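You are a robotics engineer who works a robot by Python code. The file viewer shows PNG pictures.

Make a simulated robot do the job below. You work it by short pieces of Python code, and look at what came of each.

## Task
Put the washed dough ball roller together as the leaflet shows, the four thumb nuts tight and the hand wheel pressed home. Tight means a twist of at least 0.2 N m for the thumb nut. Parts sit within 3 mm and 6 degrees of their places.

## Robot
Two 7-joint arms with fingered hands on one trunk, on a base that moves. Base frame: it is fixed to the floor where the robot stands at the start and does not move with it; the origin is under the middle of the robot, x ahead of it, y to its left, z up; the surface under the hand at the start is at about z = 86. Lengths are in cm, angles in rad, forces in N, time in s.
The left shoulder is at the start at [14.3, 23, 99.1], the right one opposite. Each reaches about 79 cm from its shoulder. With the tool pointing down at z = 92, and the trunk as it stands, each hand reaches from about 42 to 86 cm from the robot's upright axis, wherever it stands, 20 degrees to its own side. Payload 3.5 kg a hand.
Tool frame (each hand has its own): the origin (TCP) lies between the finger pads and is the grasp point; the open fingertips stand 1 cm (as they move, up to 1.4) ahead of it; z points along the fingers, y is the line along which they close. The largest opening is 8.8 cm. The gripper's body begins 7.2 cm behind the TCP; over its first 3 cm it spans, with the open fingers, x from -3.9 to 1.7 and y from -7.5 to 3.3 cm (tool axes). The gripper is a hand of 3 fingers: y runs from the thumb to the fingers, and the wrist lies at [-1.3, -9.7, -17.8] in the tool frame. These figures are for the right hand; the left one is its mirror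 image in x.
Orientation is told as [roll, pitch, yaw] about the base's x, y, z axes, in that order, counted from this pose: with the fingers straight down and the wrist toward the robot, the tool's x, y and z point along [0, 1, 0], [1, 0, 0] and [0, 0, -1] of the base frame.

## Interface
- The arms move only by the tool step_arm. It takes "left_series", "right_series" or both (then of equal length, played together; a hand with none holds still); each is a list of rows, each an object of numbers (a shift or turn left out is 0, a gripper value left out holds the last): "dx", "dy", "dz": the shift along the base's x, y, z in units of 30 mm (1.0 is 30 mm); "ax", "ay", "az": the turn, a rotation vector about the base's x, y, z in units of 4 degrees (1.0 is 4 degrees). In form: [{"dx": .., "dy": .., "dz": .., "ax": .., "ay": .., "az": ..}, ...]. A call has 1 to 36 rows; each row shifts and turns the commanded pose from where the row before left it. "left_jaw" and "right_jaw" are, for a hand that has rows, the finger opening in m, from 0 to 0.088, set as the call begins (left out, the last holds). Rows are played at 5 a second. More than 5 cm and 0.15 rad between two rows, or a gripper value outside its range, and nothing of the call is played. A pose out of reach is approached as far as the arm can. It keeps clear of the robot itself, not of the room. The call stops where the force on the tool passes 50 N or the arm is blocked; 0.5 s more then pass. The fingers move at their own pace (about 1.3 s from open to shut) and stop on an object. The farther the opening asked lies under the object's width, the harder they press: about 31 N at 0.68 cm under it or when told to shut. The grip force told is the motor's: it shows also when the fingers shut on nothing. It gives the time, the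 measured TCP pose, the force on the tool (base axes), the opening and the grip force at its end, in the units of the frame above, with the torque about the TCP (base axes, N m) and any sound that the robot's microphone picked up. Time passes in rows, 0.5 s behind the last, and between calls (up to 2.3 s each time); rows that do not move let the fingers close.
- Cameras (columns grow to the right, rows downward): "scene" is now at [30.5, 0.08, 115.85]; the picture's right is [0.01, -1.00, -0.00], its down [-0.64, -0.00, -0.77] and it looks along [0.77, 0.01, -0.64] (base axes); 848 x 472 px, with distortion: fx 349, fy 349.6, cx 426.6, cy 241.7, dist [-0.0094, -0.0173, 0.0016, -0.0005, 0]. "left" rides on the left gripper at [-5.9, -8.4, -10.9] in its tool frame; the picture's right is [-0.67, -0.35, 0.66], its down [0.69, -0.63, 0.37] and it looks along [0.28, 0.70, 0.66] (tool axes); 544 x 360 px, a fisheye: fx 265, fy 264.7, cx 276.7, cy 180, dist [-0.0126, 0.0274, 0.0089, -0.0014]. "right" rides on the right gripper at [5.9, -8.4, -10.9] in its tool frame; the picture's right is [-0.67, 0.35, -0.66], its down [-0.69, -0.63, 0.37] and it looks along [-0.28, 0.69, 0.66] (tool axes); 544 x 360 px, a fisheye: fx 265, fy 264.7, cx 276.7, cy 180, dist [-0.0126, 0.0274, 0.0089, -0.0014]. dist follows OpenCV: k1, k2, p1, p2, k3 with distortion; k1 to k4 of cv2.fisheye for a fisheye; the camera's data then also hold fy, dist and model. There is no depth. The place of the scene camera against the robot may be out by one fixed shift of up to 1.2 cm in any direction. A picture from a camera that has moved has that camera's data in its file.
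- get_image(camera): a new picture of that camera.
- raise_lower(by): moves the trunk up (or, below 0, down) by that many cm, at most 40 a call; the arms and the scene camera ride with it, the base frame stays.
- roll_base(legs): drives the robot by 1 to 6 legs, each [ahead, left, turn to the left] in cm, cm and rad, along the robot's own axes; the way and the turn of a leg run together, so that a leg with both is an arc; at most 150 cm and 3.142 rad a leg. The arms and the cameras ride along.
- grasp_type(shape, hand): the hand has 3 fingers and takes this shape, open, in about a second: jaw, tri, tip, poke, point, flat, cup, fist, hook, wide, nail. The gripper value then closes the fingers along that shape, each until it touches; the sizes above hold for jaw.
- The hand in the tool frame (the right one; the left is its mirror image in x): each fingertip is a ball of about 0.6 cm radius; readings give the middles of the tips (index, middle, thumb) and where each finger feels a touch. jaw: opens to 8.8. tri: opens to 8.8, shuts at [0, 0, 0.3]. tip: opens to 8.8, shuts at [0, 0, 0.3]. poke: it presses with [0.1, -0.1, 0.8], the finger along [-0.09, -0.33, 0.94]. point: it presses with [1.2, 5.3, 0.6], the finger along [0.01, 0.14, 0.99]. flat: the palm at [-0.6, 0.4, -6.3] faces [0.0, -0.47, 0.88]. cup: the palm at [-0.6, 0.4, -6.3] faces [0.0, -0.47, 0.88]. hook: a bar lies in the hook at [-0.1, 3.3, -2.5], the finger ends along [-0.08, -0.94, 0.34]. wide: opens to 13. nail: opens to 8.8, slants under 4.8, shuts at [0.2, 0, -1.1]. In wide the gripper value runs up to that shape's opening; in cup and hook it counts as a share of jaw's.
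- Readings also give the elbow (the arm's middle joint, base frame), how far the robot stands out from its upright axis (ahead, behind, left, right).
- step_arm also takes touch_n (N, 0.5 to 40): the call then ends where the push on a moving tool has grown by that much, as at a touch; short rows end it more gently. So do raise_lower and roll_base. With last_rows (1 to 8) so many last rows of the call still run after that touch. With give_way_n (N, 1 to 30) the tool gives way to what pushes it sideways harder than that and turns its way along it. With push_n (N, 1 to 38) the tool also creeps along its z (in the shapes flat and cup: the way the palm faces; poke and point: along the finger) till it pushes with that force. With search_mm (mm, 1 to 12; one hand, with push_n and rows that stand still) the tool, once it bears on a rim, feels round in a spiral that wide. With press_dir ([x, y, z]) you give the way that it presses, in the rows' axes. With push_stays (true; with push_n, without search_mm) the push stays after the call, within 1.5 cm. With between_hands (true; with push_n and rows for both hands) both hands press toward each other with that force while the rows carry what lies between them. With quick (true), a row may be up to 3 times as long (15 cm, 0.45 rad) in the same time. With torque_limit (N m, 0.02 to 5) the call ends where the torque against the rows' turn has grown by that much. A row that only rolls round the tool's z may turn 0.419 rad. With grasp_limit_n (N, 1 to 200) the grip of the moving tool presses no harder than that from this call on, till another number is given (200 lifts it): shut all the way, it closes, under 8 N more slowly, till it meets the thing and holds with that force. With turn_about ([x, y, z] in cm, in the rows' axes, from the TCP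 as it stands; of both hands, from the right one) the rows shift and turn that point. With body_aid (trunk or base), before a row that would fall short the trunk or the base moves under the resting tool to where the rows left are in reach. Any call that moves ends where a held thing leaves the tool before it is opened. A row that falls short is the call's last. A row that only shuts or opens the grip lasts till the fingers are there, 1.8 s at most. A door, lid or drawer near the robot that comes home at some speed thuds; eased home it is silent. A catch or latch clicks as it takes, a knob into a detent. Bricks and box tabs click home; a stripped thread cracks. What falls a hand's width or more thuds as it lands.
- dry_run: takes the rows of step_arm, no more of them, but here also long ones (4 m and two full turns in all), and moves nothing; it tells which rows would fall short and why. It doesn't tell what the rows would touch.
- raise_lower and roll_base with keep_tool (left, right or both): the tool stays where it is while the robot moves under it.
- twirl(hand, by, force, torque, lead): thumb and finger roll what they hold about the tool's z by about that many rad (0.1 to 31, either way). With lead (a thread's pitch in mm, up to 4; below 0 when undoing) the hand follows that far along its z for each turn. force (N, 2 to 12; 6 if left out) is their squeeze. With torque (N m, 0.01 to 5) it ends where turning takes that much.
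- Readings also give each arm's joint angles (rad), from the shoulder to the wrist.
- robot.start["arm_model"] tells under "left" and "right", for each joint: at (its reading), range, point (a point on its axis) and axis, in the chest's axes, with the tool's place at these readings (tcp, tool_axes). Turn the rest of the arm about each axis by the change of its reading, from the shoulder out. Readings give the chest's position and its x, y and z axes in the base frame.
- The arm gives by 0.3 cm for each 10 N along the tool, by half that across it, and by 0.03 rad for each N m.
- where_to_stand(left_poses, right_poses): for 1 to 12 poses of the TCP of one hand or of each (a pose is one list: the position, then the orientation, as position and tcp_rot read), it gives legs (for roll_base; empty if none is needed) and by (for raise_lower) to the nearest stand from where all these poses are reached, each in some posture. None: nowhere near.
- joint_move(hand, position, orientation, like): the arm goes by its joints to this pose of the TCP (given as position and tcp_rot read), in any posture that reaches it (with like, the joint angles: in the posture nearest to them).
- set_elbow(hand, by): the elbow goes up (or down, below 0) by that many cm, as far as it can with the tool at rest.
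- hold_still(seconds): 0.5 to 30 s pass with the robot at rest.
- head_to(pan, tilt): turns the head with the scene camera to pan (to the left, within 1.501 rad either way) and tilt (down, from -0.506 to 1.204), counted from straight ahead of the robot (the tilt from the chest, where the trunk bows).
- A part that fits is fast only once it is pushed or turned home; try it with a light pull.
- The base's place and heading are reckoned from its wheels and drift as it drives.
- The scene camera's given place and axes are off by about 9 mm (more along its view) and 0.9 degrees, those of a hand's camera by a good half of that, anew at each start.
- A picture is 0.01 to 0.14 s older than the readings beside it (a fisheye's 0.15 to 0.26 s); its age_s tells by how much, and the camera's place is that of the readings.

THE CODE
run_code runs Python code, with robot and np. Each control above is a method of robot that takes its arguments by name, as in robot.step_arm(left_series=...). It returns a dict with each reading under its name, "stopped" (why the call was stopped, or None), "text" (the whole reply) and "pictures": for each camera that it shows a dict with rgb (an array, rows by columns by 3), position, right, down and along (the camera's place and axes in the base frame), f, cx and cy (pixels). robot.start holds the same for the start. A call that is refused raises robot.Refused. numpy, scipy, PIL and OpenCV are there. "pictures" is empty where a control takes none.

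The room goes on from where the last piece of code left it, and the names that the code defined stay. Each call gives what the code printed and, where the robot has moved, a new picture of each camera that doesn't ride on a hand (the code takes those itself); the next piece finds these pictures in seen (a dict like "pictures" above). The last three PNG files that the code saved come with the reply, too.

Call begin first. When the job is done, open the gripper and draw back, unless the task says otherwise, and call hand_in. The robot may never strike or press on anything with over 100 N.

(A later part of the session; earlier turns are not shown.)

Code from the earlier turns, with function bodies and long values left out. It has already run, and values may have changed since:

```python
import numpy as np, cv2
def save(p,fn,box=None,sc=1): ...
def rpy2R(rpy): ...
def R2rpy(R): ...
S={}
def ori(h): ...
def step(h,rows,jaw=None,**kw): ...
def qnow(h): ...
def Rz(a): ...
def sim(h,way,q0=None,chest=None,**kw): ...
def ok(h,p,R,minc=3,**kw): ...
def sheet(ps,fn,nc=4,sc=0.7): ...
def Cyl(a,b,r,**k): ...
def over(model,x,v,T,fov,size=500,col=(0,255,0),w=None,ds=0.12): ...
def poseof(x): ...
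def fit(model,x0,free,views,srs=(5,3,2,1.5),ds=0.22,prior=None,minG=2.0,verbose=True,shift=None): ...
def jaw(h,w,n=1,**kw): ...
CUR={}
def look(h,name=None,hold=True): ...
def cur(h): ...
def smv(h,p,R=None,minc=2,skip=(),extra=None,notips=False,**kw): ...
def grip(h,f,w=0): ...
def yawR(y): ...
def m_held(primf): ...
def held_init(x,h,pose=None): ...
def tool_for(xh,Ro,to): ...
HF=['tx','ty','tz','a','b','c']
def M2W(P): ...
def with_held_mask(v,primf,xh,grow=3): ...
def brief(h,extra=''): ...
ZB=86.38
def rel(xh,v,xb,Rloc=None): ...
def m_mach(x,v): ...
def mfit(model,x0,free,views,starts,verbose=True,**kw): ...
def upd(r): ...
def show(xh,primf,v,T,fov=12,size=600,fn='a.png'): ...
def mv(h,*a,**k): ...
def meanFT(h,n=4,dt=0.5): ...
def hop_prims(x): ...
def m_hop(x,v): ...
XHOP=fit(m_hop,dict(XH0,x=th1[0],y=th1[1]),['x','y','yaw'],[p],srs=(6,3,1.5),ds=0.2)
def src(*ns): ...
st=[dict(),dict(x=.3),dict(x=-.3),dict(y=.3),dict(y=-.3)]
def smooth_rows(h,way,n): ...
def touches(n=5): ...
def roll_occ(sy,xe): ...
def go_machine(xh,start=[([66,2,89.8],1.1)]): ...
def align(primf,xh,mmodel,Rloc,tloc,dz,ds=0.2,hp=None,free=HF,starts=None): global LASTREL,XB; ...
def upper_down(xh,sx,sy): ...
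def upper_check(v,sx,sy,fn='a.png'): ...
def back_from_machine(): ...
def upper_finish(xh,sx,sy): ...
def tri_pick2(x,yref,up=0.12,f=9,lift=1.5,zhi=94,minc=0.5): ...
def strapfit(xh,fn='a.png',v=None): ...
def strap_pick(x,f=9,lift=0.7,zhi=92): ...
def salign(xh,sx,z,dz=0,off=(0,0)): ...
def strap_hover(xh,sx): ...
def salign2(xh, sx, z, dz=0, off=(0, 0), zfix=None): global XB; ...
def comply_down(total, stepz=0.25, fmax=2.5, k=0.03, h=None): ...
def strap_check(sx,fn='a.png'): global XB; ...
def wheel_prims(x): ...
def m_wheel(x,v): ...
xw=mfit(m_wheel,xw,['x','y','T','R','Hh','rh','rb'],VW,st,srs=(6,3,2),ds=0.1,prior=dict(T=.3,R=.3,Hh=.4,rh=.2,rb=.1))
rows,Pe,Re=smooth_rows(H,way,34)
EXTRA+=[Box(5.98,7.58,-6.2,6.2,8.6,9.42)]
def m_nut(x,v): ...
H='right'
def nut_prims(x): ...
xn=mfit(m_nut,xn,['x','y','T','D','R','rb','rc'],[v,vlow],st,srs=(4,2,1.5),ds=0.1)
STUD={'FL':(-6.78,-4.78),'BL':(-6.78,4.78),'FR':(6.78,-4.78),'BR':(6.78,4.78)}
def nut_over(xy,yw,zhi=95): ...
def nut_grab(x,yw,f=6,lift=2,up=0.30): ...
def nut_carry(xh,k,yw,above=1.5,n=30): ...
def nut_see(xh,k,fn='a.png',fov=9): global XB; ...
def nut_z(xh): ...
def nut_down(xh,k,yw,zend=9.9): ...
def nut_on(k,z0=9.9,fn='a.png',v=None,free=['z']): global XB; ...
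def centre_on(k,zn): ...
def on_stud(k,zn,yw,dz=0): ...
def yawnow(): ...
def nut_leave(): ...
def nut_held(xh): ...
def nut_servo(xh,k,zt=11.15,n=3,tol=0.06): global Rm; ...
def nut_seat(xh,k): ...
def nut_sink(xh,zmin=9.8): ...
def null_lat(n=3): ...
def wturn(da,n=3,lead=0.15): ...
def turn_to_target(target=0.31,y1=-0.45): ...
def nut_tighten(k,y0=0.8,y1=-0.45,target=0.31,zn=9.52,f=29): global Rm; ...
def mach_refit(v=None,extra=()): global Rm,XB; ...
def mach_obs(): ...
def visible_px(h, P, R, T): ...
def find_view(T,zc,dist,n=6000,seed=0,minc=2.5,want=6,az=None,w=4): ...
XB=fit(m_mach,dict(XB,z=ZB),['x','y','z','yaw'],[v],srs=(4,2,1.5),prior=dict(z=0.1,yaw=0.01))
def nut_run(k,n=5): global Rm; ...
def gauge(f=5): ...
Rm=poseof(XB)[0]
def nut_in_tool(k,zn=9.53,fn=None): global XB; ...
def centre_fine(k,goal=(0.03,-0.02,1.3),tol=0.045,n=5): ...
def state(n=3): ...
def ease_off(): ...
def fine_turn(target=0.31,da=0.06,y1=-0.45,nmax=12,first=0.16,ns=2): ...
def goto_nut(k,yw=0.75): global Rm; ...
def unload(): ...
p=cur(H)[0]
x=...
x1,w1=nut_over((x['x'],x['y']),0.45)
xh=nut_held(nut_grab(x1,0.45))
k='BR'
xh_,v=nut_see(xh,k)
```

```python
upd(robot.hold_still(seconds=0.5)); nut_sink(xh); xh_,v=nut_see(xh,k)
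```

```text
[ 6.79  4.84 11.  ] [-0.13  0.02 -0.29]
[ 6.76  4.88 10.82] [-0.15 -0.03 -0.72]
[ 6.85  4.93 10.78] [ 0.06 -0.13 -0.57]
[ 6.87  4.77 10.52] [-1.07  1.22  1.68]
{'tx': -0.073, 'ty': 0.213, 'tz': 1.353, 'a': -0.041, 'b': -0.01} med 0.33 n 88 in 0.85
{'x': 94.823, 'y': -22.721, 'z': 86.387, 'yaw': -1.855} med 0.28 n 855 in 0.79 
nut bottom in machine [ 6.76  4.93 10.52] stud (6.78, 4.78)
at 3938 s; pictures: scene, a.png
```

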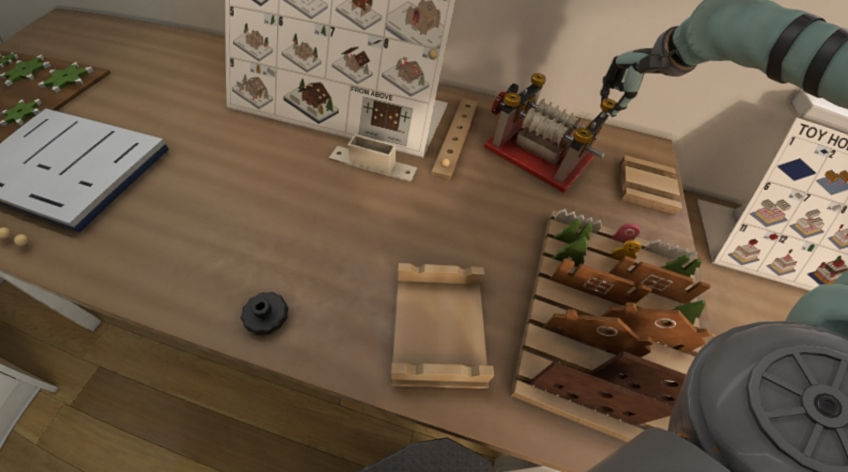

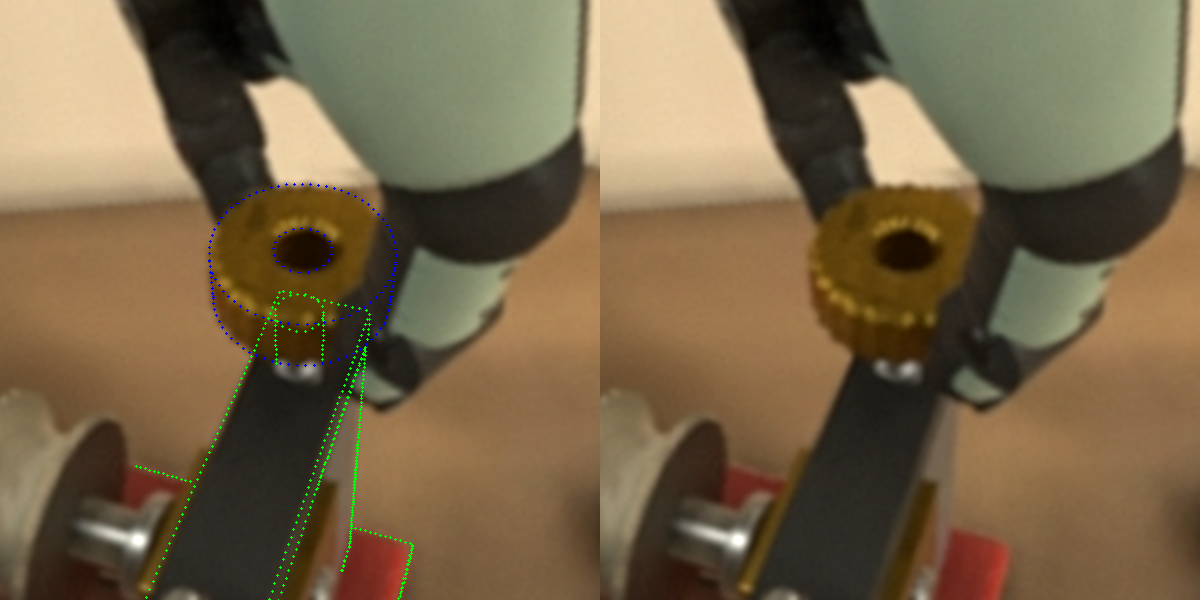

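```python
d=Rm@np.array([-0.07,0.07,0]); step(H,[dict(dx=float(d[0]/6),dy=float(d[1]/6))]*2+[{}]); CUR.pop(H,None); F,T=meanFT(H,2); print((F@Rm).round(2))
nut_sink(xh); xh_,v=nut_see(xh,k)
```

```text
[ 0.05 -0.25 -0.51]
[ 6.73  4.73 10.32] [-0.18  0.05 -0.64]
[ 6.64  4.9  10.18] [-0.23 -0.02 -0.58]
[ 6.64  4.9  10.18] [-0.19 -0.24 -0.72]
[ 6.76  4.97 10.12] [-0.54 -0.41 -0.2 ]
[ 6.72  4.83 10.09] [-1.6  -0.95 -0.82]
[ 6.68  4.78 10.07] [-0.57 -0.52  1.38]
{'tx': -0.047, 'ty': 0.129, 'tz': 1.353, 'a': -0.017, 'b': -0.004} med 0.27 n 84 in 0.83
{'x': 94.769, 'y': -22.64, 'z': 86.388, 'yaw': -1.854} med 0.29 n 796 in 0.76 
nut bottom in machine [ 6.71  4.89 10.05] stud (6.78, 4.78)
at 3952 s; pictures: scene, a.png
```

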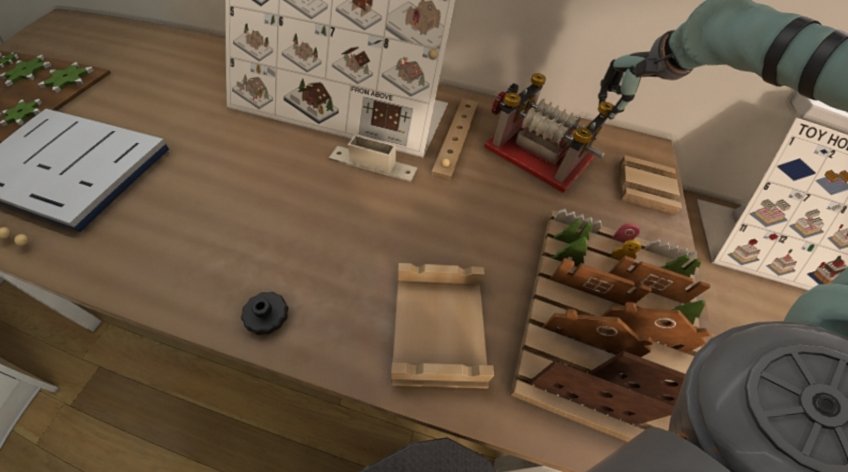

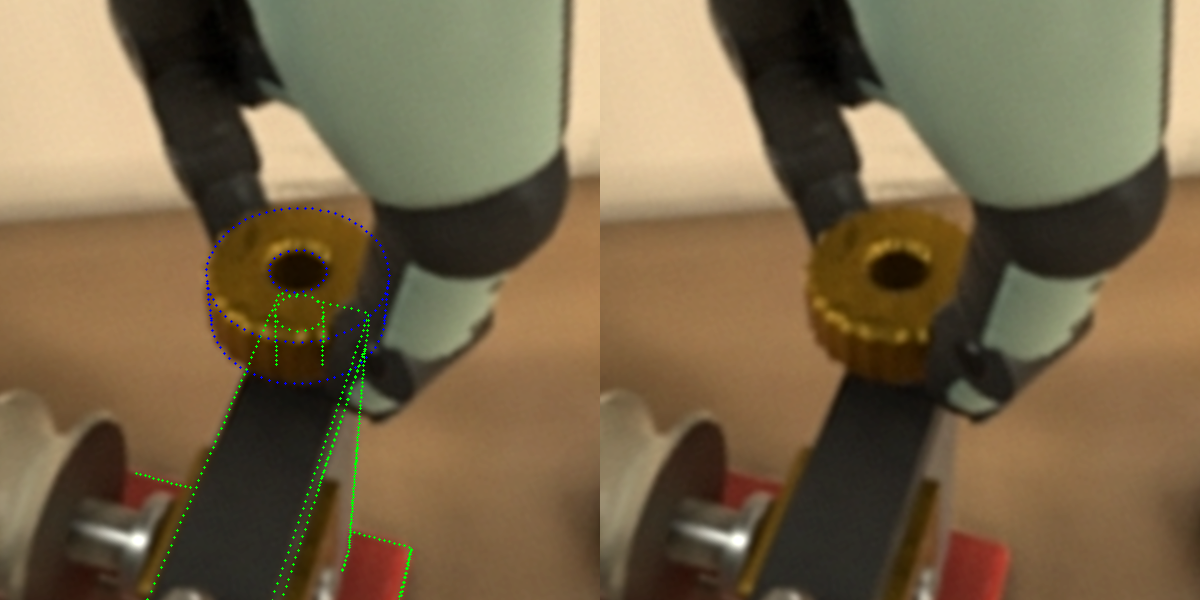

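```python
r=nut_run(k)
```

```text
r p [97.56, -30.43, 97.45] r [-0.003, 0.002, 0.597] F [0.7, -0.7, -0.2] T [0.03, 0.02, 0.0] w 2.23 g 0.0 
   >> fingers rolled: 6.318 | strokes: 11
{'x': 94.804, 'y': -22.585, 'z': 86.411, 'yaw': -1.855} med 0.29 n 799 in 0.75 
{'z': 96.334} med 0.41 n 100 in 0.71
nut bottom at machine [6.78 4.78 9.92]
pinch axis in machine [ 6.76  4.84 10.74]
shift [-0.07 -0.    0.15]
 r p [97.46, -30.47, 97.55] r [-0.003, 0.002, 0.597] F [0.2, -0.2, -0.1] T [0.0, -0.01, -0.01] w 2.53 g 0.1 
   >> fingers rolled: 6.318 | strokes: 11
{'x': 94.828, 'y': -22.593, 'z': 86.41, 'yaw': -1.855} med 0.34 n 819 in 0.74 
{'z': 96.146} med 0.37 n 106 in 0.72
nut bottom at machine [6.78 4.78 9.74]
pinch axis in machine [ 6.83  4.73 10.84]
shift [ 0.06  0.03 -0.08]
 r p [97.59, -30.47, 97.43] r [-0.003, 0.002, 0.597] F [-0.5, 0.7, 0.0] T [-0.01, 0.0, 0.01] w 2.63 g 0.0 
   >> fingers rolled: 6.301 | strokes: 12
{'x': 94.838, 'y': -22.648, 'z': 86.395, 'yaw': -1.856} med 0.27 n 759 in 0.81 
{'z': 96.118} med 0.36 n 106 in 0.74
nut bottom at machine [6.78 4.78 9.72]
pinch axis in machine [ 6.72  4.84 10.73]
shift [-0.07 -0.04 -0.1 ]
 r p [97.54, -30.57, 97.23] r [-0.003, 0.002, 0.597] F [-0.4, 0.2, -0.1] T [-0.01, 0.04, 0.0] w 3.22 g 0.1 STOP: the twist at the wrist rose to the torque asked for
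   >> fingers rolled: 0.524 | strokes: 1
{'x': 94.899, 'y': -22.689, 'z': 86.405, 'yaw': -1.855} med 0.33 n 795 in 0.75 
{'z': 95.966} med 0.49 n 103 in 0.64
nut bottom at machine [6.78 4.78 9.56]
at 4035 s; pictures: scene, a.png
```

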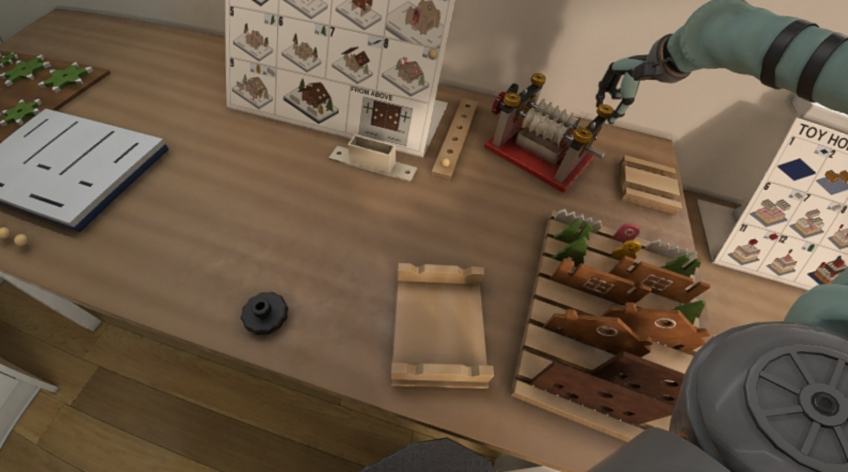

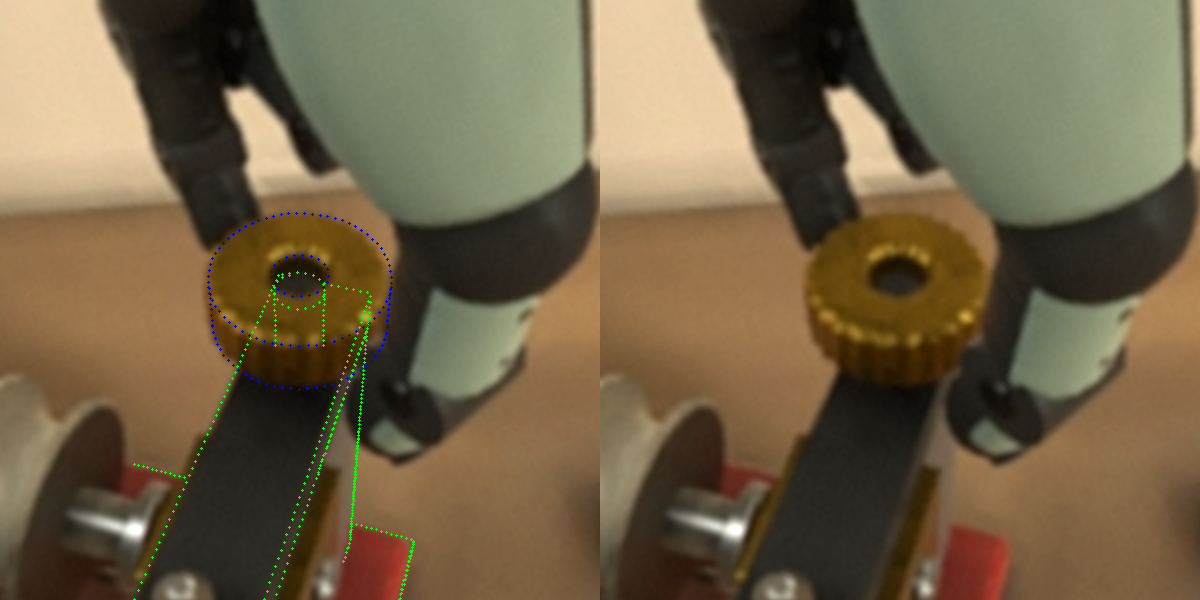

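```python
def fine_turn(target=0.29,da=0.05,y1=-0.45,nmax=24,first=0.16,ns=2):
    s_=state(2); best=s_[0]; print('start',s_.round(2))
    for i in range(nmax):
        Ft=s_[1:4].copy(); Ft[2]=0; d=ori(H)@np.clip(np.where(np.abs(Ft)>1.5,Ft,0)*0.01,-0.03,0.03); a_=first if i==0 else (da*1.5 if best<0.15 else da if best<0.25 else da*0.7)
        r=step(H,[dict(dx=float(d[0]/6),dy=float(d[1]/6),az=float(-np.degrees(a_)/8))]*2+[{}]); CUR.pop(H,None); t0=S[H+'_ft_torque'][2]
        s_=state(ns); tm=(t0+ns*s_[0])/(ns+1)
        if tm>target-0.035: tm=(tm*(ns+1)+4*state(4)[0])/(ns+5)
        print('%.2f'%yawnow(),'Tz %.3f'%tm,'Ft',s_[1:4].round(1),'idx',s_[4:7].round(2),'th',s_[7:10].round(2))
        if tm>target: return tm,True
        if tm<best-0.06 or abs(s_[1])>4.5 or s_[7]>0.25 or r['stopped'] or yawnow()<y1: print('slip/limit'); return best,False
        best=max(best,tm)
    return best,False
jaw(H,3.8,n=3); on_stud(k,9.52,0.75); print(centre_fine(k,goal=(0.0,-0.02,1.33))); grip(H,8); grip(H,22); res=fine_turn(); print(res)
```

```text
nut in tool: by machine [-0.06 -0.02  1.24] by nut [-0.06  0.02  1.24] in 0.84
nut in tool: by machine [ 0.04 -0.    1.25] by nut [0.04 0.03 1.25] in 0.75
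True
 r p [97.52, -30.56, 97.29] r [0.004, -0.007, 0.753] F [3.1, 2.2, 0.2] T [0.04, -0.02, 0.04] w 2.1 g 7.3 
   tips [[0.09, 1.65, 0.41], [-0.75, -0.33, -4.87], [-0.03, -1.71, 0.19]]
 r p [97.48, -30.51, 97.28] r [0.005, -0.007, 0.755] F [2.1, 3.1, -0.5] T [0.06, -0.01, 0.11] w 1.84 g 22.2 
   tips [[0.07, 1.62, 0.37], [-0.76, -0.2, -4.93], [-0.13, -1.58, 0.23]]
start [ 0.1   0.55  3.3  -0.11  0.07  1.62  0.37 -0.13 -1.58  0.23]
0.59 Tz 0.100 Ft [-3.6  3.1 -0.1] idx [0.02 1.63 0.34] th [-0.13 -1.58  0.23]
0.52 Tz 0.147 Ft [-3.5  1.6 -0.1] idx [0.01 1.61 0.3 ] th [-0.09 -1.58  0.21]
0.44 Tz 0.107 Ft [-4.2  0.9  0. ] idx [0.1  1.47 0.3 ] th [ 0.21 -1.72  0.27]
0.37 Tz 0.123 Ft [-3.  -0.3 -0.9] idx [0.1  1.47 0.3 ] th [ 0.16 -1.76  0.16]
0.29 Tz 0.170 Ft [-2.3 -0.6  0.1] idx [0.1  1.47 0.3 ] th [ 0.01 -1.75  0.24]
0.24 Tz 0.190 Ft [-2.9 -0.5 -0.2] idx [0.1  1.47 0.3 ] th [-0.07 -1.55  0.26]
0.19 Tz 0.177 Ft [-2.3 -0.7 -0.3] idx [0.1  1.47 0.3 ] th [ 0.12 -1.74  0.23]
0.15 Tz 0.223 Ft [-2.2  0.2 -0.1] idx [0.1  1.47 0.3 ] th [ 0.2  -1.74  0.28]
0.10 Tz 0.233 Ft [-0.8 -1.  -0.1] idx [0.1  1.47 0.3 ] th [ 0.2  -1.74  0.28]
0.05 Tz 0.230 Ft [-1.2 -0.1  0.4] idx [0.1  1.47 0.3 ] th [ 0.2  -1.74  0.28]
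-0.00 Tz 0.233 Ft [ 0.3 -0.3 -0.2] idx [0.02 1.4  0.43] th [ 0.19 -1.72  0.25]
-0.05 Tz 0.247 Ft [ 2.1 -0.6 -0.1] idx [0.02 1.4  0.43] th [ 0.07 -1.71  0.23]
-0.10 Tz 0.254 Ft [ 2.2 -1.6  0.1] idx [0.02 1.4  0.43] th [ 0.07 -1.71  0.23]
-0.13 Tz 0.243 Ft [ 2.3  0.4 -0.2] idx [0.02 1.4  0.43] th [-0.06 -1.69  0.2 ]
-0.17 Tz 0.273 Ft [ 0.8  0.4 -0.1] idx [0.02 1.4  0.43] th [-0.06 -1.69  0.2 ]
-0.20 Tz 0.286 Ft [ 0.7 -1.9  1.9] idx [0.02 1.4  0.43] th [-0.05 -1.73  0.13]
-0.24 Tz 0.279 Ft [ 1.7 -1.9 -0. ] idx [0.02 1.4  0.43] th [ 0.02 -1.68  0.16]
-0.27 Tz 0.267 Ft [ 0.5 -1.5  2.3] idx [0.02 1.4  0.43] th [ 0.07 -1.73  0.12]
-0.31 Tz 0.284 Ft [ 1.8 -1.5 -0. ] idx [0.02 1.4  0.43] th [-0.15 -1.76  0.17]
-0.35 Tz 0.314 Ft [-0.3 -0.2  0.2] idx [0.07 1.58 0.4 ] th [-0.04 -1.75  0.26]
(np.float64(0.31428571428571433), True)
at 4093 s; pictures: scene
```

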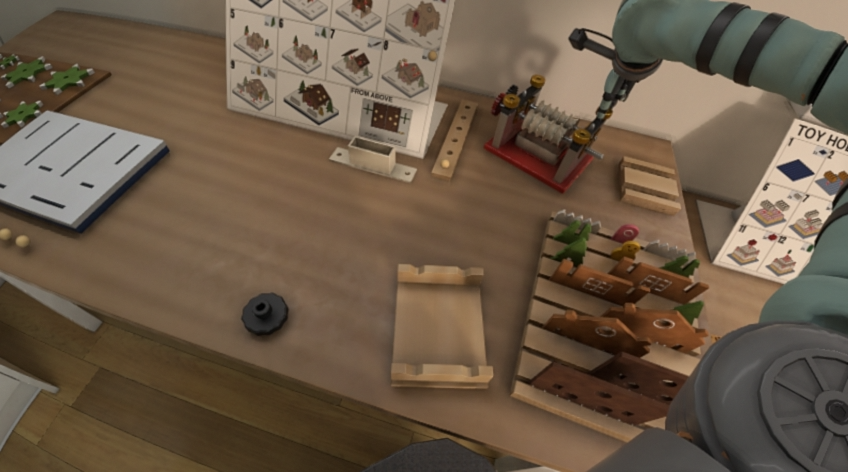

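```python
print(ease_off()); p=cur(H)[0]; mv(H,[p[0],p[1],100.8],sp=0.8,touch_n=4,quiet=True); mach_obs()
k='BL'; goto_nut(k); grip(H,8); grip(H,21); res=fine_turn(target=0.245,da=0.04,first=0.12); print(res)
```

```text
True
nut in tool: by machine [ 0.05 -0.05  4.55] by nut [-0.03  0.02  4.55] in 0.83
nut in tool: by machine [-0.09  0.05  1.34] by nut [-0.15  0.11  1.34] in 0.78
nut in tool: by machine [ 0.02 -0.02  1.29] by nut [-0.05  0.06  1.29] in 0.78
True
 r p [101.45, -17.39, 97.11] r [0.004, 0.0, 0.749] F [0.7, 1.0, -0.3] T [-0.03, 0.03, -0.01] w 2.34 g 6.3 
   tips [[-0.01, 1.74, 0.31], [-0.74, -0.22, -4.77], [0.04, -1.66, 0.21]]
 r p [101.17, -17.14, 97.16] r [0.003, 0.0, 0.752] F [-2.7, 2.6, 0.2] T [0.05, 0.01, 0.11] w 1.95 g 20.6 
   tips [[-0.03, 1.58, 0.31], [-0.87, -0.19, -4.9], [0.0, -1.68, 0.2]]
start [ 0.05  3.97  0.16 -0.08  0.16  1.52  0.29  0.06 -1.63  0.18]
0.64 Tz 0.173 Ft [ 5.  -1.6  0.2] idx [0.19 1.49 0.27] th [-0.06 -1.6   0.22]
slip/limit
(np.float64(0.05), False)
at 4114 s; pictures: scene
```

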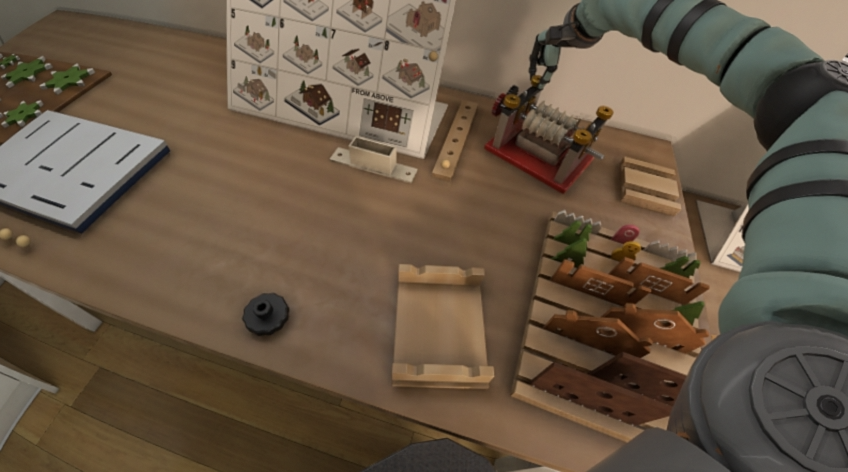

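```python
print(ease_off()); on_stud(k,9.52,0.7); print(centre_fine(k,goal=(0.07,-0.02,1.33))); grip(H,8); grip(H,14); s_=state(3); print(s_.round(2))
grip(H,20); s_=state(3); print(s_.round(2))
if abs(s_[1])<3: res=fine_turn(target=0.245,da=0.04,first=0.1); print(res)
```

```text
True
nut in tool: by machine [0.17 0.02 1.41] by nut [0.11 0.08 1.41] in 0.80
nut in tool: by machine [ 0.1  -0.08  1.35] by nut [ 0.04 -0.02  1.35] in 0.82
True
 r p [101.52, -17.44, 97.18] r [0.006, -0.004, 0.692] F [0.9, 1.5, 0.1] T [-0.02, 0.02, 0.02] w 1.98 g 7.9 
   tips [[-0.01, 1.65, 0.28], [-0.7, -0.29, -4.85], [0.05, -1.71, 0.23]]
 r p [101.51, -17.47, 97.15] r [0.006, -0.003, 0.687] F [1.2, -1.3, -0.2] T [-0.01, 0.01, -0.1] w 2.06 g 14.3 
   tips [[0.19, 1.56, 0.42], [-0.66, -0.2, -4.9], [0.15, -1.7, 0.24]]
[-0.12 -2.17  0.38 -0.1   0.19  1.56  0.42  0.15 -1.7   0.24]
 r p [101.4, -17.43, 97.2] r [0.005, -0.002, 0.69] F [-0.3, 0.2, 0.8] T [-0.01, -0.02, 0.02] w 1.82 g 20.1 
   tips [[0.03, 1.49, 0.35], [-0.66, -0.2, -4.9], [0.15, -1.7, 0.24]]
[ 0.    0.04 -0.03 -0.08  0.01  1.54  0.33  0.15 -1.7   0.24]
start [-0.02  0.46 -0.31  0.06 -0.04  1.61  0.24  0.15 -1.7   0.24]
0.59 Tz 0.020 Ft [ 2.4 -0.6  0.1] idx [-0.04  1.57  0.19] th [-0.09 -1.73  0.12]
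0.53 Tz 0.077 Ft [ 2.4 -0.2  0. ] idx [-0.04  1.57  0.19] th [-0.27 -1.6   0.19]
0.47 Tz 0.147 Ft [ 2.7  2.3 -0.2] idx [-0.04  1.57  0.19] th [-0.27 -1.6   0.19]
0.42 Tz 0.203 Ft [ 1.   2.6 -0.1] idx [-0.04  1.57  0.19] th [-0.27 -1.6   0.19]
0.38 Tz 0.230 Ft [-1.4  2.5 -0. ] idx [-0.04  1.57  0.19] th [-0.11 -1.74  0.15]
0.34 Tz 0.281 Ft [-2.1 -0.8  0.3] idx [-0.04  1.57  0.19] th [ 0.02 -1.71  0.17]
(np.float64(0.2814285714285715), True)
at 4145 s; pictures: scene
```

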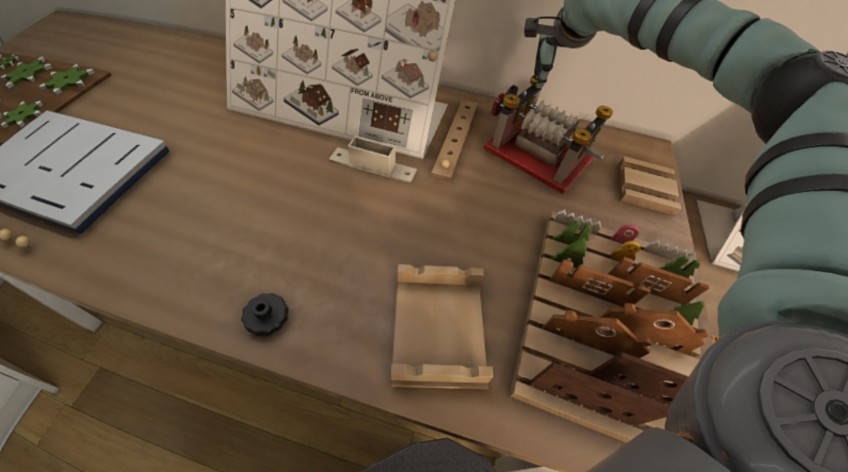

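```python
print(ease_off()); p=cur(H)[0]; mv(H,[p[0],p[1],100.8],sp=0.8,touch_n=4,quiet=True)
k='FR'; goto_nut(k,0.7); grip(H,8); grip(H,20); s_=state(3); print(s_.round(2))
if abs(s_[1])<3: res=fine_turn(target=0.25,da=0.04,first=0.1); print(res)
print(ease_off()); p=cur(H)[0]; mv(H,[p[0],p[1],101.5],sp=0.8,touch_n=4,quiet=True); brief(H)
```

```text
True
nut in tool: by machine [0.1  0.12 4.34] by nut [0.14 0.14 4.33] in 0.79
nut in tool: by machine [-0.09 -0.05  1.48] by nut [-0.03 -0.04  1.48] in 0.78
nut in tool: by machine [0.02 0.   1.38] by nut [0.04 0.04 1.38] in 0.75
True
 r p [88.52, -27.78, 97.3] r [0.001, 0.004, 0.702] F [3.2, 1.1, 0.6] T [0.03, -0.02, -0.06] w 2.11 g 8.4 
   tips [[-0.01, 1.53, 0.36], [-0.72, -0.21, -4.85], [0.13, -1.79, 0.15]]
 r p [88.53, -27.82, 97.3] r [0.001, 0.004, 0.7] F [2.8, 1.1, -0.6] T [0.0, -0.05, -0.11] w 1.82 g 20.3 
   tips [[0.12, 1.65, 0.4], [-0.71, -0.19, -4.88], [0.21, -1.71, 0.19]]
[-0.11 -1.78  2.06  0.15  0.12  1.65  0.4   0.21 -1.71  0.19]
start [-0.1  -1.61  2.46  0.17  0.12  1.65  0.4   0.21 -1.71  0.19]
0.60 Tz 0.027 Ft [-0.5  1.9  0.1] idx [0.04 1.58 0.42] th [ 0.02 -1.67  0.21]
0.55 Tz 0.047 Ft [-1.7  1.5 -2. ] idx [0.04 1.52 0.34] th [ 0.02 -1.71  0.17]
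0.49 Tz 0.113 Ft [-1.5  0.5 -2. ] idx [0.05 1.56 0.39] th [-0.07 -1.74  0.24]
0.43 Tz 0.167 Ft [-1.4  0.7 -2.3] idx [0.05 1.47 0.37] th [-0.03 -1.75  0.23]
0.39 Tz 0.210 Ft [ 0.3  0.7 -1.5] idx [0.05 1.47 0.37] th [ 0.11 -1.72  0.26]
0.35 Tz 0.237 Ft [-0.8  0.9 -2.2] idx [0.05 1.47 0.37] th [ 0.11 -1.72  0.26]
0.30 Tz 0.131 Ft [-0.3  3.2 -1.8] idx [0.05 1.47 0.37] th [ 0.11 -1.72  0.26]
slip/limit
(np.float64(0.23714285714285713), False)
thumb not on its side! [-0.02  8.09 19.15 -0.21  0.12  0.93  0.2   0.86  0.88 -0.65]
False
 r p [88.98, -27.36, 97.25] r [0.001, 0.0, 0.304] F [12.3, 8.3, 0.2] T [-0.01, -0.04, -0.02] w 1.17 g 20.0 STOP: stopped in row 2 (right hand): the force on the tool changed by as much as was asked
 r p [88.98, -27.36, 97.25] r [0.001, 0.0, 0.304] F [12.3, 8.3, 0.2] T [-0.01, -0.04, -0.02] w 1.17 g 20.0 STOP: stopped in row 2 (right hand): the force on the tool changed by as much as was asked
at 4183 s; pictures: scene
```

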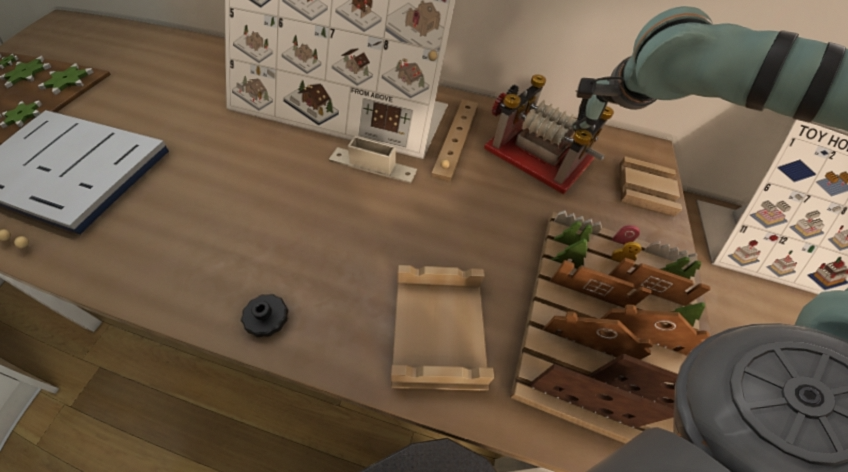

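```python
unload(); p=cur(H)[0]; mv(H,[p[0],p[1],101.5],sp=0.5,touch_n=3,quiet=True); brief(H)
jaw(H,4.0,n=4); smv(H,M2W([0,0,15.5]),yawR(0.6),sp=2,quiet=True,minc=1); v=mach_refit(); mach_obs()
save(over(m_mach,XB,v,M2W([0,0,6]),26,900),'a.png')
```

```text
[13.6  8.   0.4] [[0.07, 0.86, 0.36], [-0.65, -0.34, -4.65], [0.68, 0.82, -0.58]] [None, None, [0.26, 0.52, -0.16]] [ 89.02 -27.05  97.33]
[7.9 3.8 2.4] [[0.08, 0.88, 0.38], [-0.7, -0.3, -4.3], [0.61, 0.57, -0.25]] [None, None, [0.28, 0.35, 0.02]] [ 89.36 -26.94  97.46]
[6.  3.8 4.4] [[0.07, 0.8, 0.37], [-0.65, -0.34, -4.11], [0.53, 0.4, -0.12]] None [ 89.46 -26.94  97.59]
[4.6 1.3 3.1] [[0.07, 0.74, 0.43], [-0.7, -0.31, -4.31], [0.51, 0.18, -0.05]] None [ 89.65 -26.74  97.54]
[1.7 2.4 3.2] [[0.06, 0.62, 0.4], [-0.7, -0.31, -4.31], [0.44, -0.06, -0.04]] None [ 89.84 -26.49  97.52]
[1.1 2.1 1.6] [[0.09, 0.53, 0.47], [-0.7, -0.31, -4.31], [0.46, -0.17, 0.1]] None [ 90.05 -26.45  97.35]
[0.6 1.  0.3] [[0.13, 0.31, 0.44], [-0.7, -0.31, -4.31], [0.32, -0.39, 0.13]] None [ 90.19 -26.33  97.29]
[ 0.1  0.4 -0.1] [[0.14, 0.28, 0.38], [-0.7, -0.31, -4.31], [0.19, -0.51, 0.2]] None [ 90.28 -25.99  97.49]
 r p [90.3, -26.02, 101.58] r [0.0, 0.002, 0.303] F [0.2, 0.3, 0.0] T [-0.01, -0.02, -0.02] w 0.01 g 1.6 
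{'x': 94.877, 'y': -22.6, 'z': 86.393, 'yaw': -1.863} med 0.39 n 894 in 0.67
shift 5.09 turn deg -24.0
at 4200 s; pictures: scene, a.png
```

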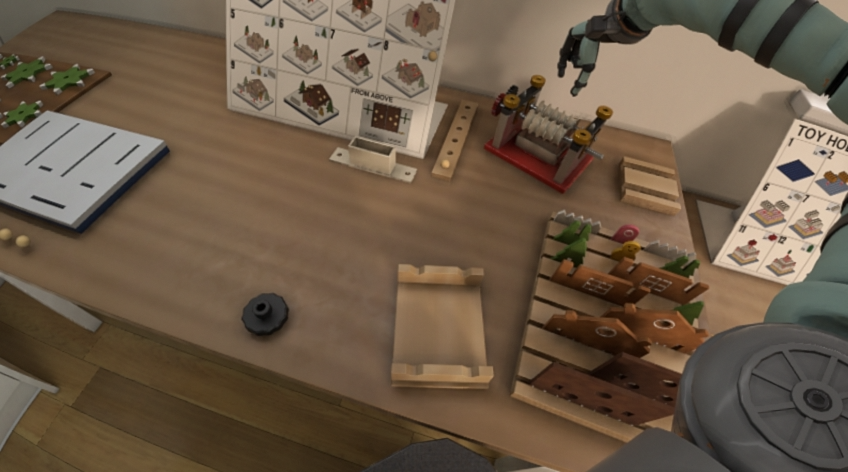

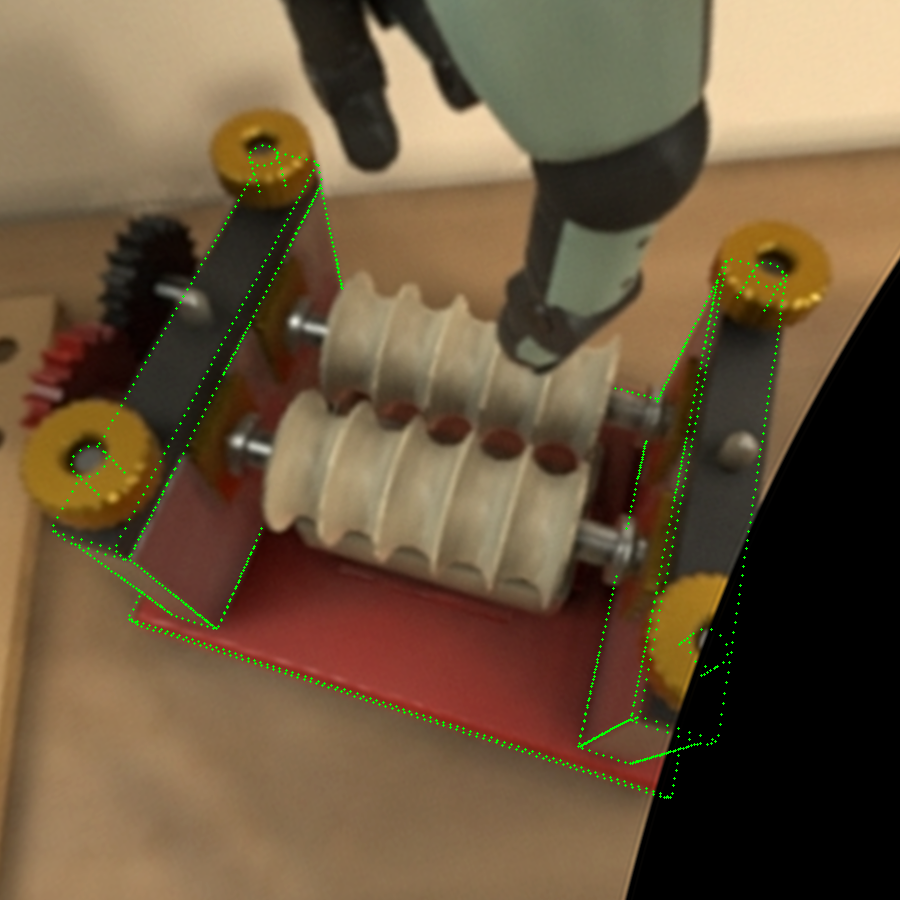

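```python
for a,b in STUD.values(): EXTRA.append(Cyl([a,b,10.03],[a,b,11.0],1.335))
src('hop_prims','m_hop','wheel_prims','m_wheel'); print({k:(round(float(q),3) if np.ndim(q)==0 and not isinstance(q,dict) else None) for k,q in XHOP.items()}); print({k:(round(float(q),3) if np.ndim(q)==0 and not isinstance(q,dict) else None) for k,q in xw.items()})
for yw in (0.105,1.676,0.105+np.pi):
  for pit in (0,0.3):
    R=Rz(yw)@rpy2R([0,pit,0])
    res,q=sim(H,[(np.array([82,-15,101.]),yawR(0.6)),(np.array([74,3,99.]),R),(np.array([76.8,5,89.5]),R)],w=4.5,skip=('hop',))
    print(yw,pit,[(r[0],float(r[1]),float(r[2])) for r in res[1:]],np.round(q,2))
```

```text
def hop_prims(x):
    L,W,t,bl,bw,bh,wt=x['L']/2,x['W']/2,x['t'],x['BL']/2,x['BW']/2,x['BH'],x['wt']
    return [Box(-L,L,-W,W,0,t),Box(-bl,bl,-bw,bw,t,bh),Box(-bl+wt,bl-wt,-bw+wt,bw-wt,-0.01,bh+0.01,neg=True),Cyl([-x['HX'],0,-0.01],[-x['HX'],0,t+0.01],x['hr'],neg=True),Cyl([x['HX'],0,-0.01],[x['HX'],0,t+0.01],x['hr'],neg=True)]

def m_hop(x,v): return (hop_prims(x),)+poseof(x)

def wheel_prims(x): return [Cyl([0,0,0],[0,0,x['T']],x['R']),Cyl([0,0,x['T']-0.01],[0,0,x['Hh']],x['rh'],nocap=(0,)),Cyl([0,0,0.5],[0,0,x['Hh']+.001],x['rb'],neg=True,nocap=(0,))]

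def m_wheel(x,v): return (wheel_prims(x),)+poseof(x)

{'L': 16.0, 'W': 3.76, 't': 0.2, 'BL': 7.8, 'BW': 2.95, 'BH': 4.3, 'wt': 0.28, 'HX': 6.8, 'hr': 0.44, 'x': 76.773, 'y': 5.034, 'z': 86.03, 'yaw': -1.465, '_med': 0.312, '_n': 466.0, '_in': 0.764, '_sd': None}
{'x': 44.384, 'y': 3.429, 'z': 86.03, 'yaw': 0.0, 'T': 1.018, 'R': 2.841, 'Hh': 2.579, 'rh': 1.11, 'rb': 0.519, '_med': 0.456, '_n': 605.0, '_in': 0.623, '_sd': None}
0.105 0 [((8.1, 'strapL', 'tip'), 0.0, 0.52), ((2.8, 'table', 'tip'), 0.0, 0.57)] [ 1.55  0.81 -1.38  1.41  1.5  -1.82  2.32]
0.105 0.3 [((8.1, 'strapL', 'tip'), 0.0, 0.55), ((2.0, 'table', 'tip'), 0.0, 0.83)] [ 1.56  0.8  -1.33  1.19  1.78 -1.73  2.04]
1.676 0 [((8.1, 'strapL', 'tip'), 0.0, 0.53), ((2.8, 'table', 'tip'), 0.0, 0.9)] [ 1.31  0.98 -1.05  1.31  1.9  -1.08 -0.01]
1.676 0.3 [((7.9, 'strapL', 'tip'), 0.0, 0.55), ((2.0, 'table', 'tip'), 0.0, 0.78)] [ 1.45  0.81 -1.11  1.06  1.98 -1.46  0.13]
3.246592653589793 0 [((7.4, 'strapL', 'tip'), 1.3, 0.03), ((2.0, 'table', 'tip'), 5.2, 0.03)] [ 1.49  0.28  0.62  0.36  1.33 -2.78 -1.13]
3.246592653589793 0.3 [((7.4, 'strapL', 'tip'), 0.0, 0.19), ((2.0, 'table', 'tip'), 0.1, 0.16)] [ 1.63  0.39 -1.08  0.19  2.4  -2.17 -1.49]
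at 4200 s; pictures: none, as the robot has not moved
```

```python
smv(H,[82,-15,102],yawR(0.5),sp=2.5,quiet=True); upd(robot.grasp_type(shape='tri',hand=H)); jaw(H,4.8,n=4); CUR.pop(H,None)
smv(H,[75,3,99],yawR(0.105),sp=2.5,quiet=True); v1=look(H)
smv(H,[76.8,5,93.5],yawR(0.105),sp=1.5,quiet=True,skip=('hop',)); v=look(H)
XHOP=mfit(m_hop,XHOP,['x','y','yaw'],[v],st,srs=(5,3,2,1.5))
X2=fit(m_hop,XHOP,['x','y','yaw','L','W','t','BL','BW','BH','wt','HX','hr'],[v1,v],srs=(3,2,1.5),ds=0.15)
sheet([over(m_hop,X2,q,[76.8,5,88],19,650) for q in (v1,v)],'a.png',2,1)
```

```text
{'x': 76.581, 'y': 4.881, 'yaw': -1.462} med 0.36 n 447 in 0.70
{'x': 76.683, 'y': 4.862, 'yaw': -1.462, 'L': 16.261, 'W': 3.827, 't': 0.058, 'BL': 7.866, 'BW': 3.013, 'BH': 4.244, 'wt': 0.303, 'HX': 6.885, 'hr': 0.455} med 0.25 n 1532 in 0.81 maxshift 0.04
at 4210 s; pictures: scene, a.png
```

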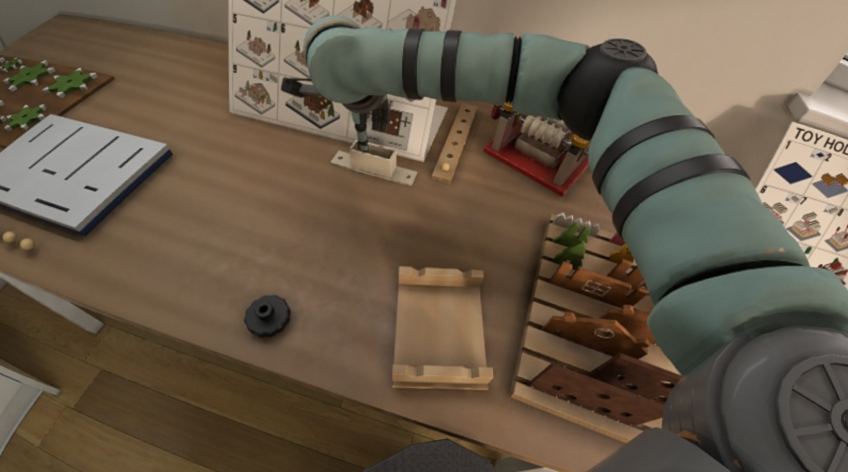

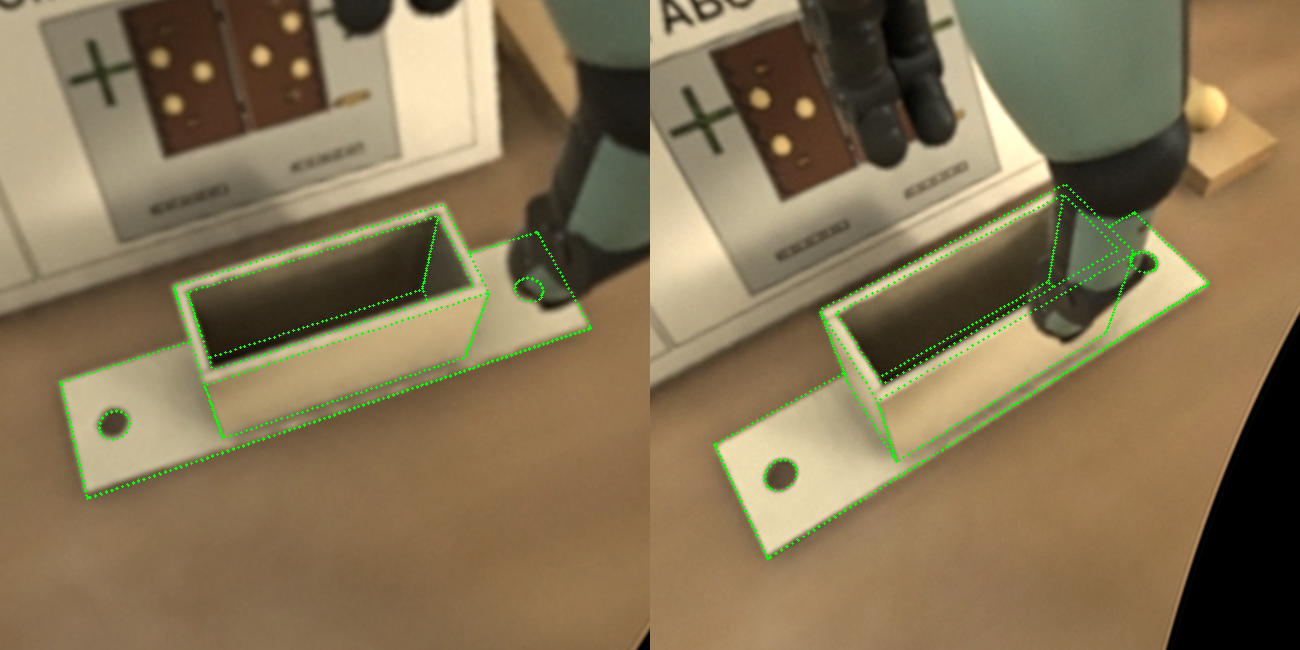

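```python
XHOP=fit(m_hop,dict(XHOP,t=0.25,BH=4.28,BW=2.98,BL=7.84),['x','y','yaw'],[v1,v],srs=(3,2,1.5),ds=0.15)
yw=XHOP['yaw']+np.pi/2; R=yawR(yw); P=np.array([XHOP['x'],XHOP['y'],89.1])+R@[0.03,0.03,0]
mv(H,P+[0,0,2.8],R,sp=0.6,quiet=True); r=mv(H,P,R,sp=0.3,touch_n=2.5)
assert not r['stopped']
xh=held_init(XHOP,H); grip(H,9); print(touches(3))
mv(H,d=[0,0,2],sp=0.4,quiet=True)
def hop_held(xh,fn='a.png',v=None):
    v=v or look(H); xh=mfit(m_held(hop_prims),xh,HF,[v],[dict(),dict(ty=-.15),dict(ty=.15),dict(c=.03),dict(c=-.03)],srs=(4,2,1.5),ds=0.2,prior=dict(tz=0.1,ty=0.15,a=.05,b=.05))
    if fn: save(over(m_held(hop_prims),xh,v,v['tcp']+[0,0,-1.5],20,800),fn)
    return xh,v
print({k:round(xh[k],3) for k in HF}); xh,v=hop_held(xh); print(meanFT(H,2),touches(3))
```

```text
{'x': 76.634, 'y': 4.884, 'yaw': -1.465} med 0.34 n 1453 in 0.70 maxshift 0.05
 r p [76.54, 5.0, 89.18] r [0.0, -0.002, 0.11] F [-0.9, 0.2, 1.0] T [0.0, 0.03, -0.02] w 4.82 g 0.1 
 r p [76.55, 5.0, 89.19] r [0.0, -0.002, 0.11] F [0.5, -0.3, -0.3] T [0.0, 0.02, 0.01] w 2.59 g 9.3 
   tips [[0.74, 1.79, 0.31], [-0.78, 1.76, 0.3], [0.0, -2.0, 0.11]]
[[ 0.67  1.38  0.29]
 [-0.82  1.41  0.29]
 [ 0.02 -1.62  0.21]]
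{'tx': np.float64(-0.03), 'ty': np.float64(-0.03), 'tz': np.float64(3.07), 'a': 0.0, 'b': 0.0, 'c': 0.0}
{'tx': -0.127, 'ty': -0.182, 'tz': 3.043, 'a': 0.009, 'b': 0.02, 'c': 0.008} med 0.18 n 373 in 0.77
(array([ 0.1 , -0.19, -0.47]), array([-0.01,  0.02,  0.  ])) [[ 0.71  1.34  0.32]
 [-0.75  1.42  0.31]
 [-0.06 -1.61  0.25]]
at 4222 s; pictures: scene, a.png
```

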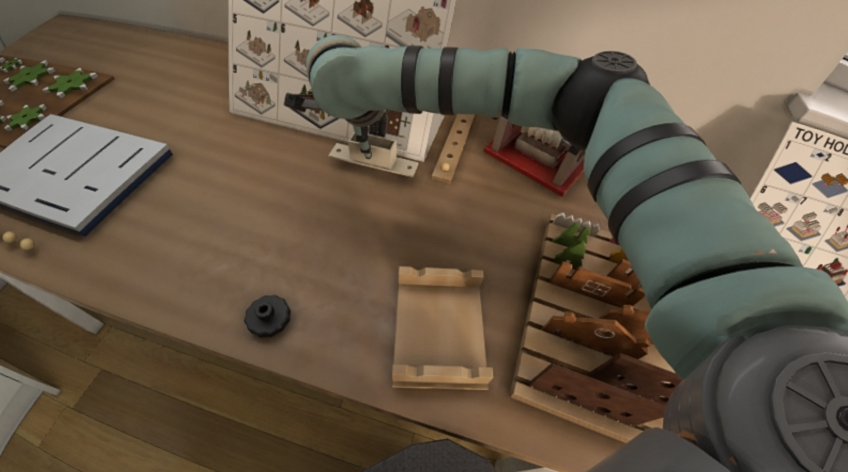

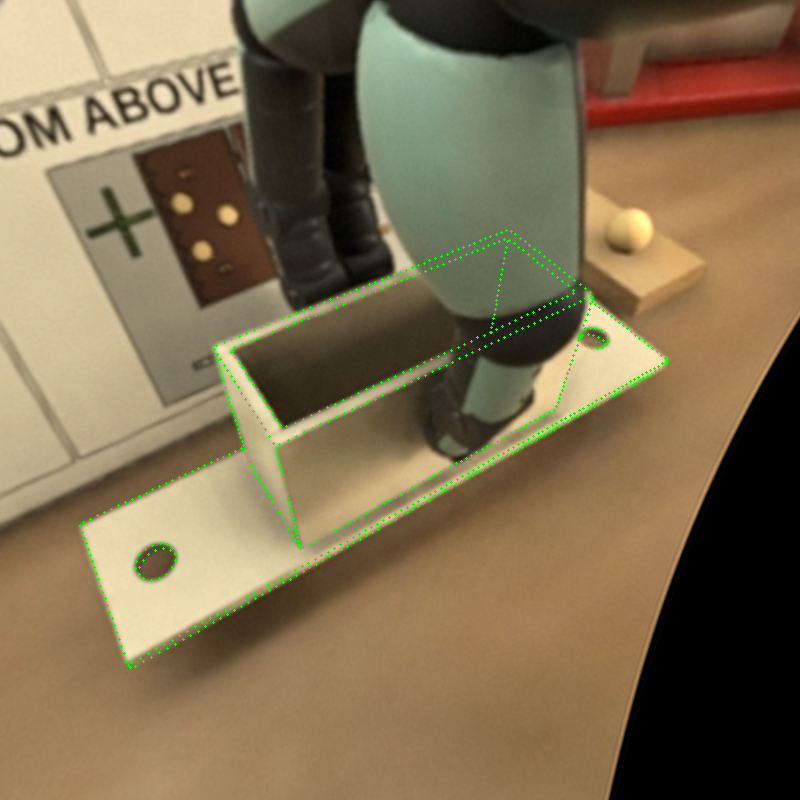

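```python
P,R=tool_for(xh,poseof(XB)[0],M2W([0,0,12.5])); print(P.round(2),R2rpy(R).round(3))
ex=[[a,0,2.9,1.9] for a in (-6.5,-3,0,3,6.5)]
p0,R0_=cur(H)
way=[(np.array([75.5,4,96.]),R0_),(np.array([77,-6,103.]),yawR(0.0)),(np.array([88,-19,103.5]),R),(P,R)]
res,q=sim(H,way,w=3,extra=ex); print(res)
assert min(r[0][0] for r in res)>-0.6 and max(r[1] for r in res)<0.2
rows,Pe,Re=smooth_rows(H,way,34); r=step(H,rows+[{}]*2); CUR[H]=(Pe,Re); brief(H)
def hop_see(xh,fn='a.png'):
    global XB,Rm
    xh,v=hop_held(xh,None)
    XB=fit(m_mach,dict(XB,z=ZB),['x','y','z','yaw'],[with_held_mask(v,hop_prims,xh)],srs=(4,2,1.5),prior=dict(z=0.03,yaw=0.01)); Rm=poseof(XB)[0]
    out=rel(xh,v,XB)
    if fn: show(xh,hop_prims,v,M2W([0,0,10.5]),22,900,fn)
    return xh,v,out
xh,v,out=hop_see(xh)
```

```text
[ 95.08 -22.46 101.93] [-0.02 -0.01 -0.28]
[((-1.7, 'hop', 'held'), np.float64(0.0), np.float64(0.63)), ((2.0, 'hop', 'held'), np.float64(0.0), np.float64(0.47)), ((1.5, 'strapL', 'held'), np.float64(0.0), np.float64(0.48)), ((-0.4, 'strapL', 'held'), np.float64(0.0), np.float64(0.73))]
Traceback (most recent call last):
  File "code427", line 6, in <module>
    assert min(r[0][0] for r in res)>-0.6 and max(r[1] for r in res)<0.2
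           ^^^^^^^^^^^^^^^^^^^^^^^^^^^^^^^^^^^^^^^^^^^^^^^^^^^^^^^^^^^^^
AssertionError
at 4222 s; pictures: none, as the robot has not moved
```

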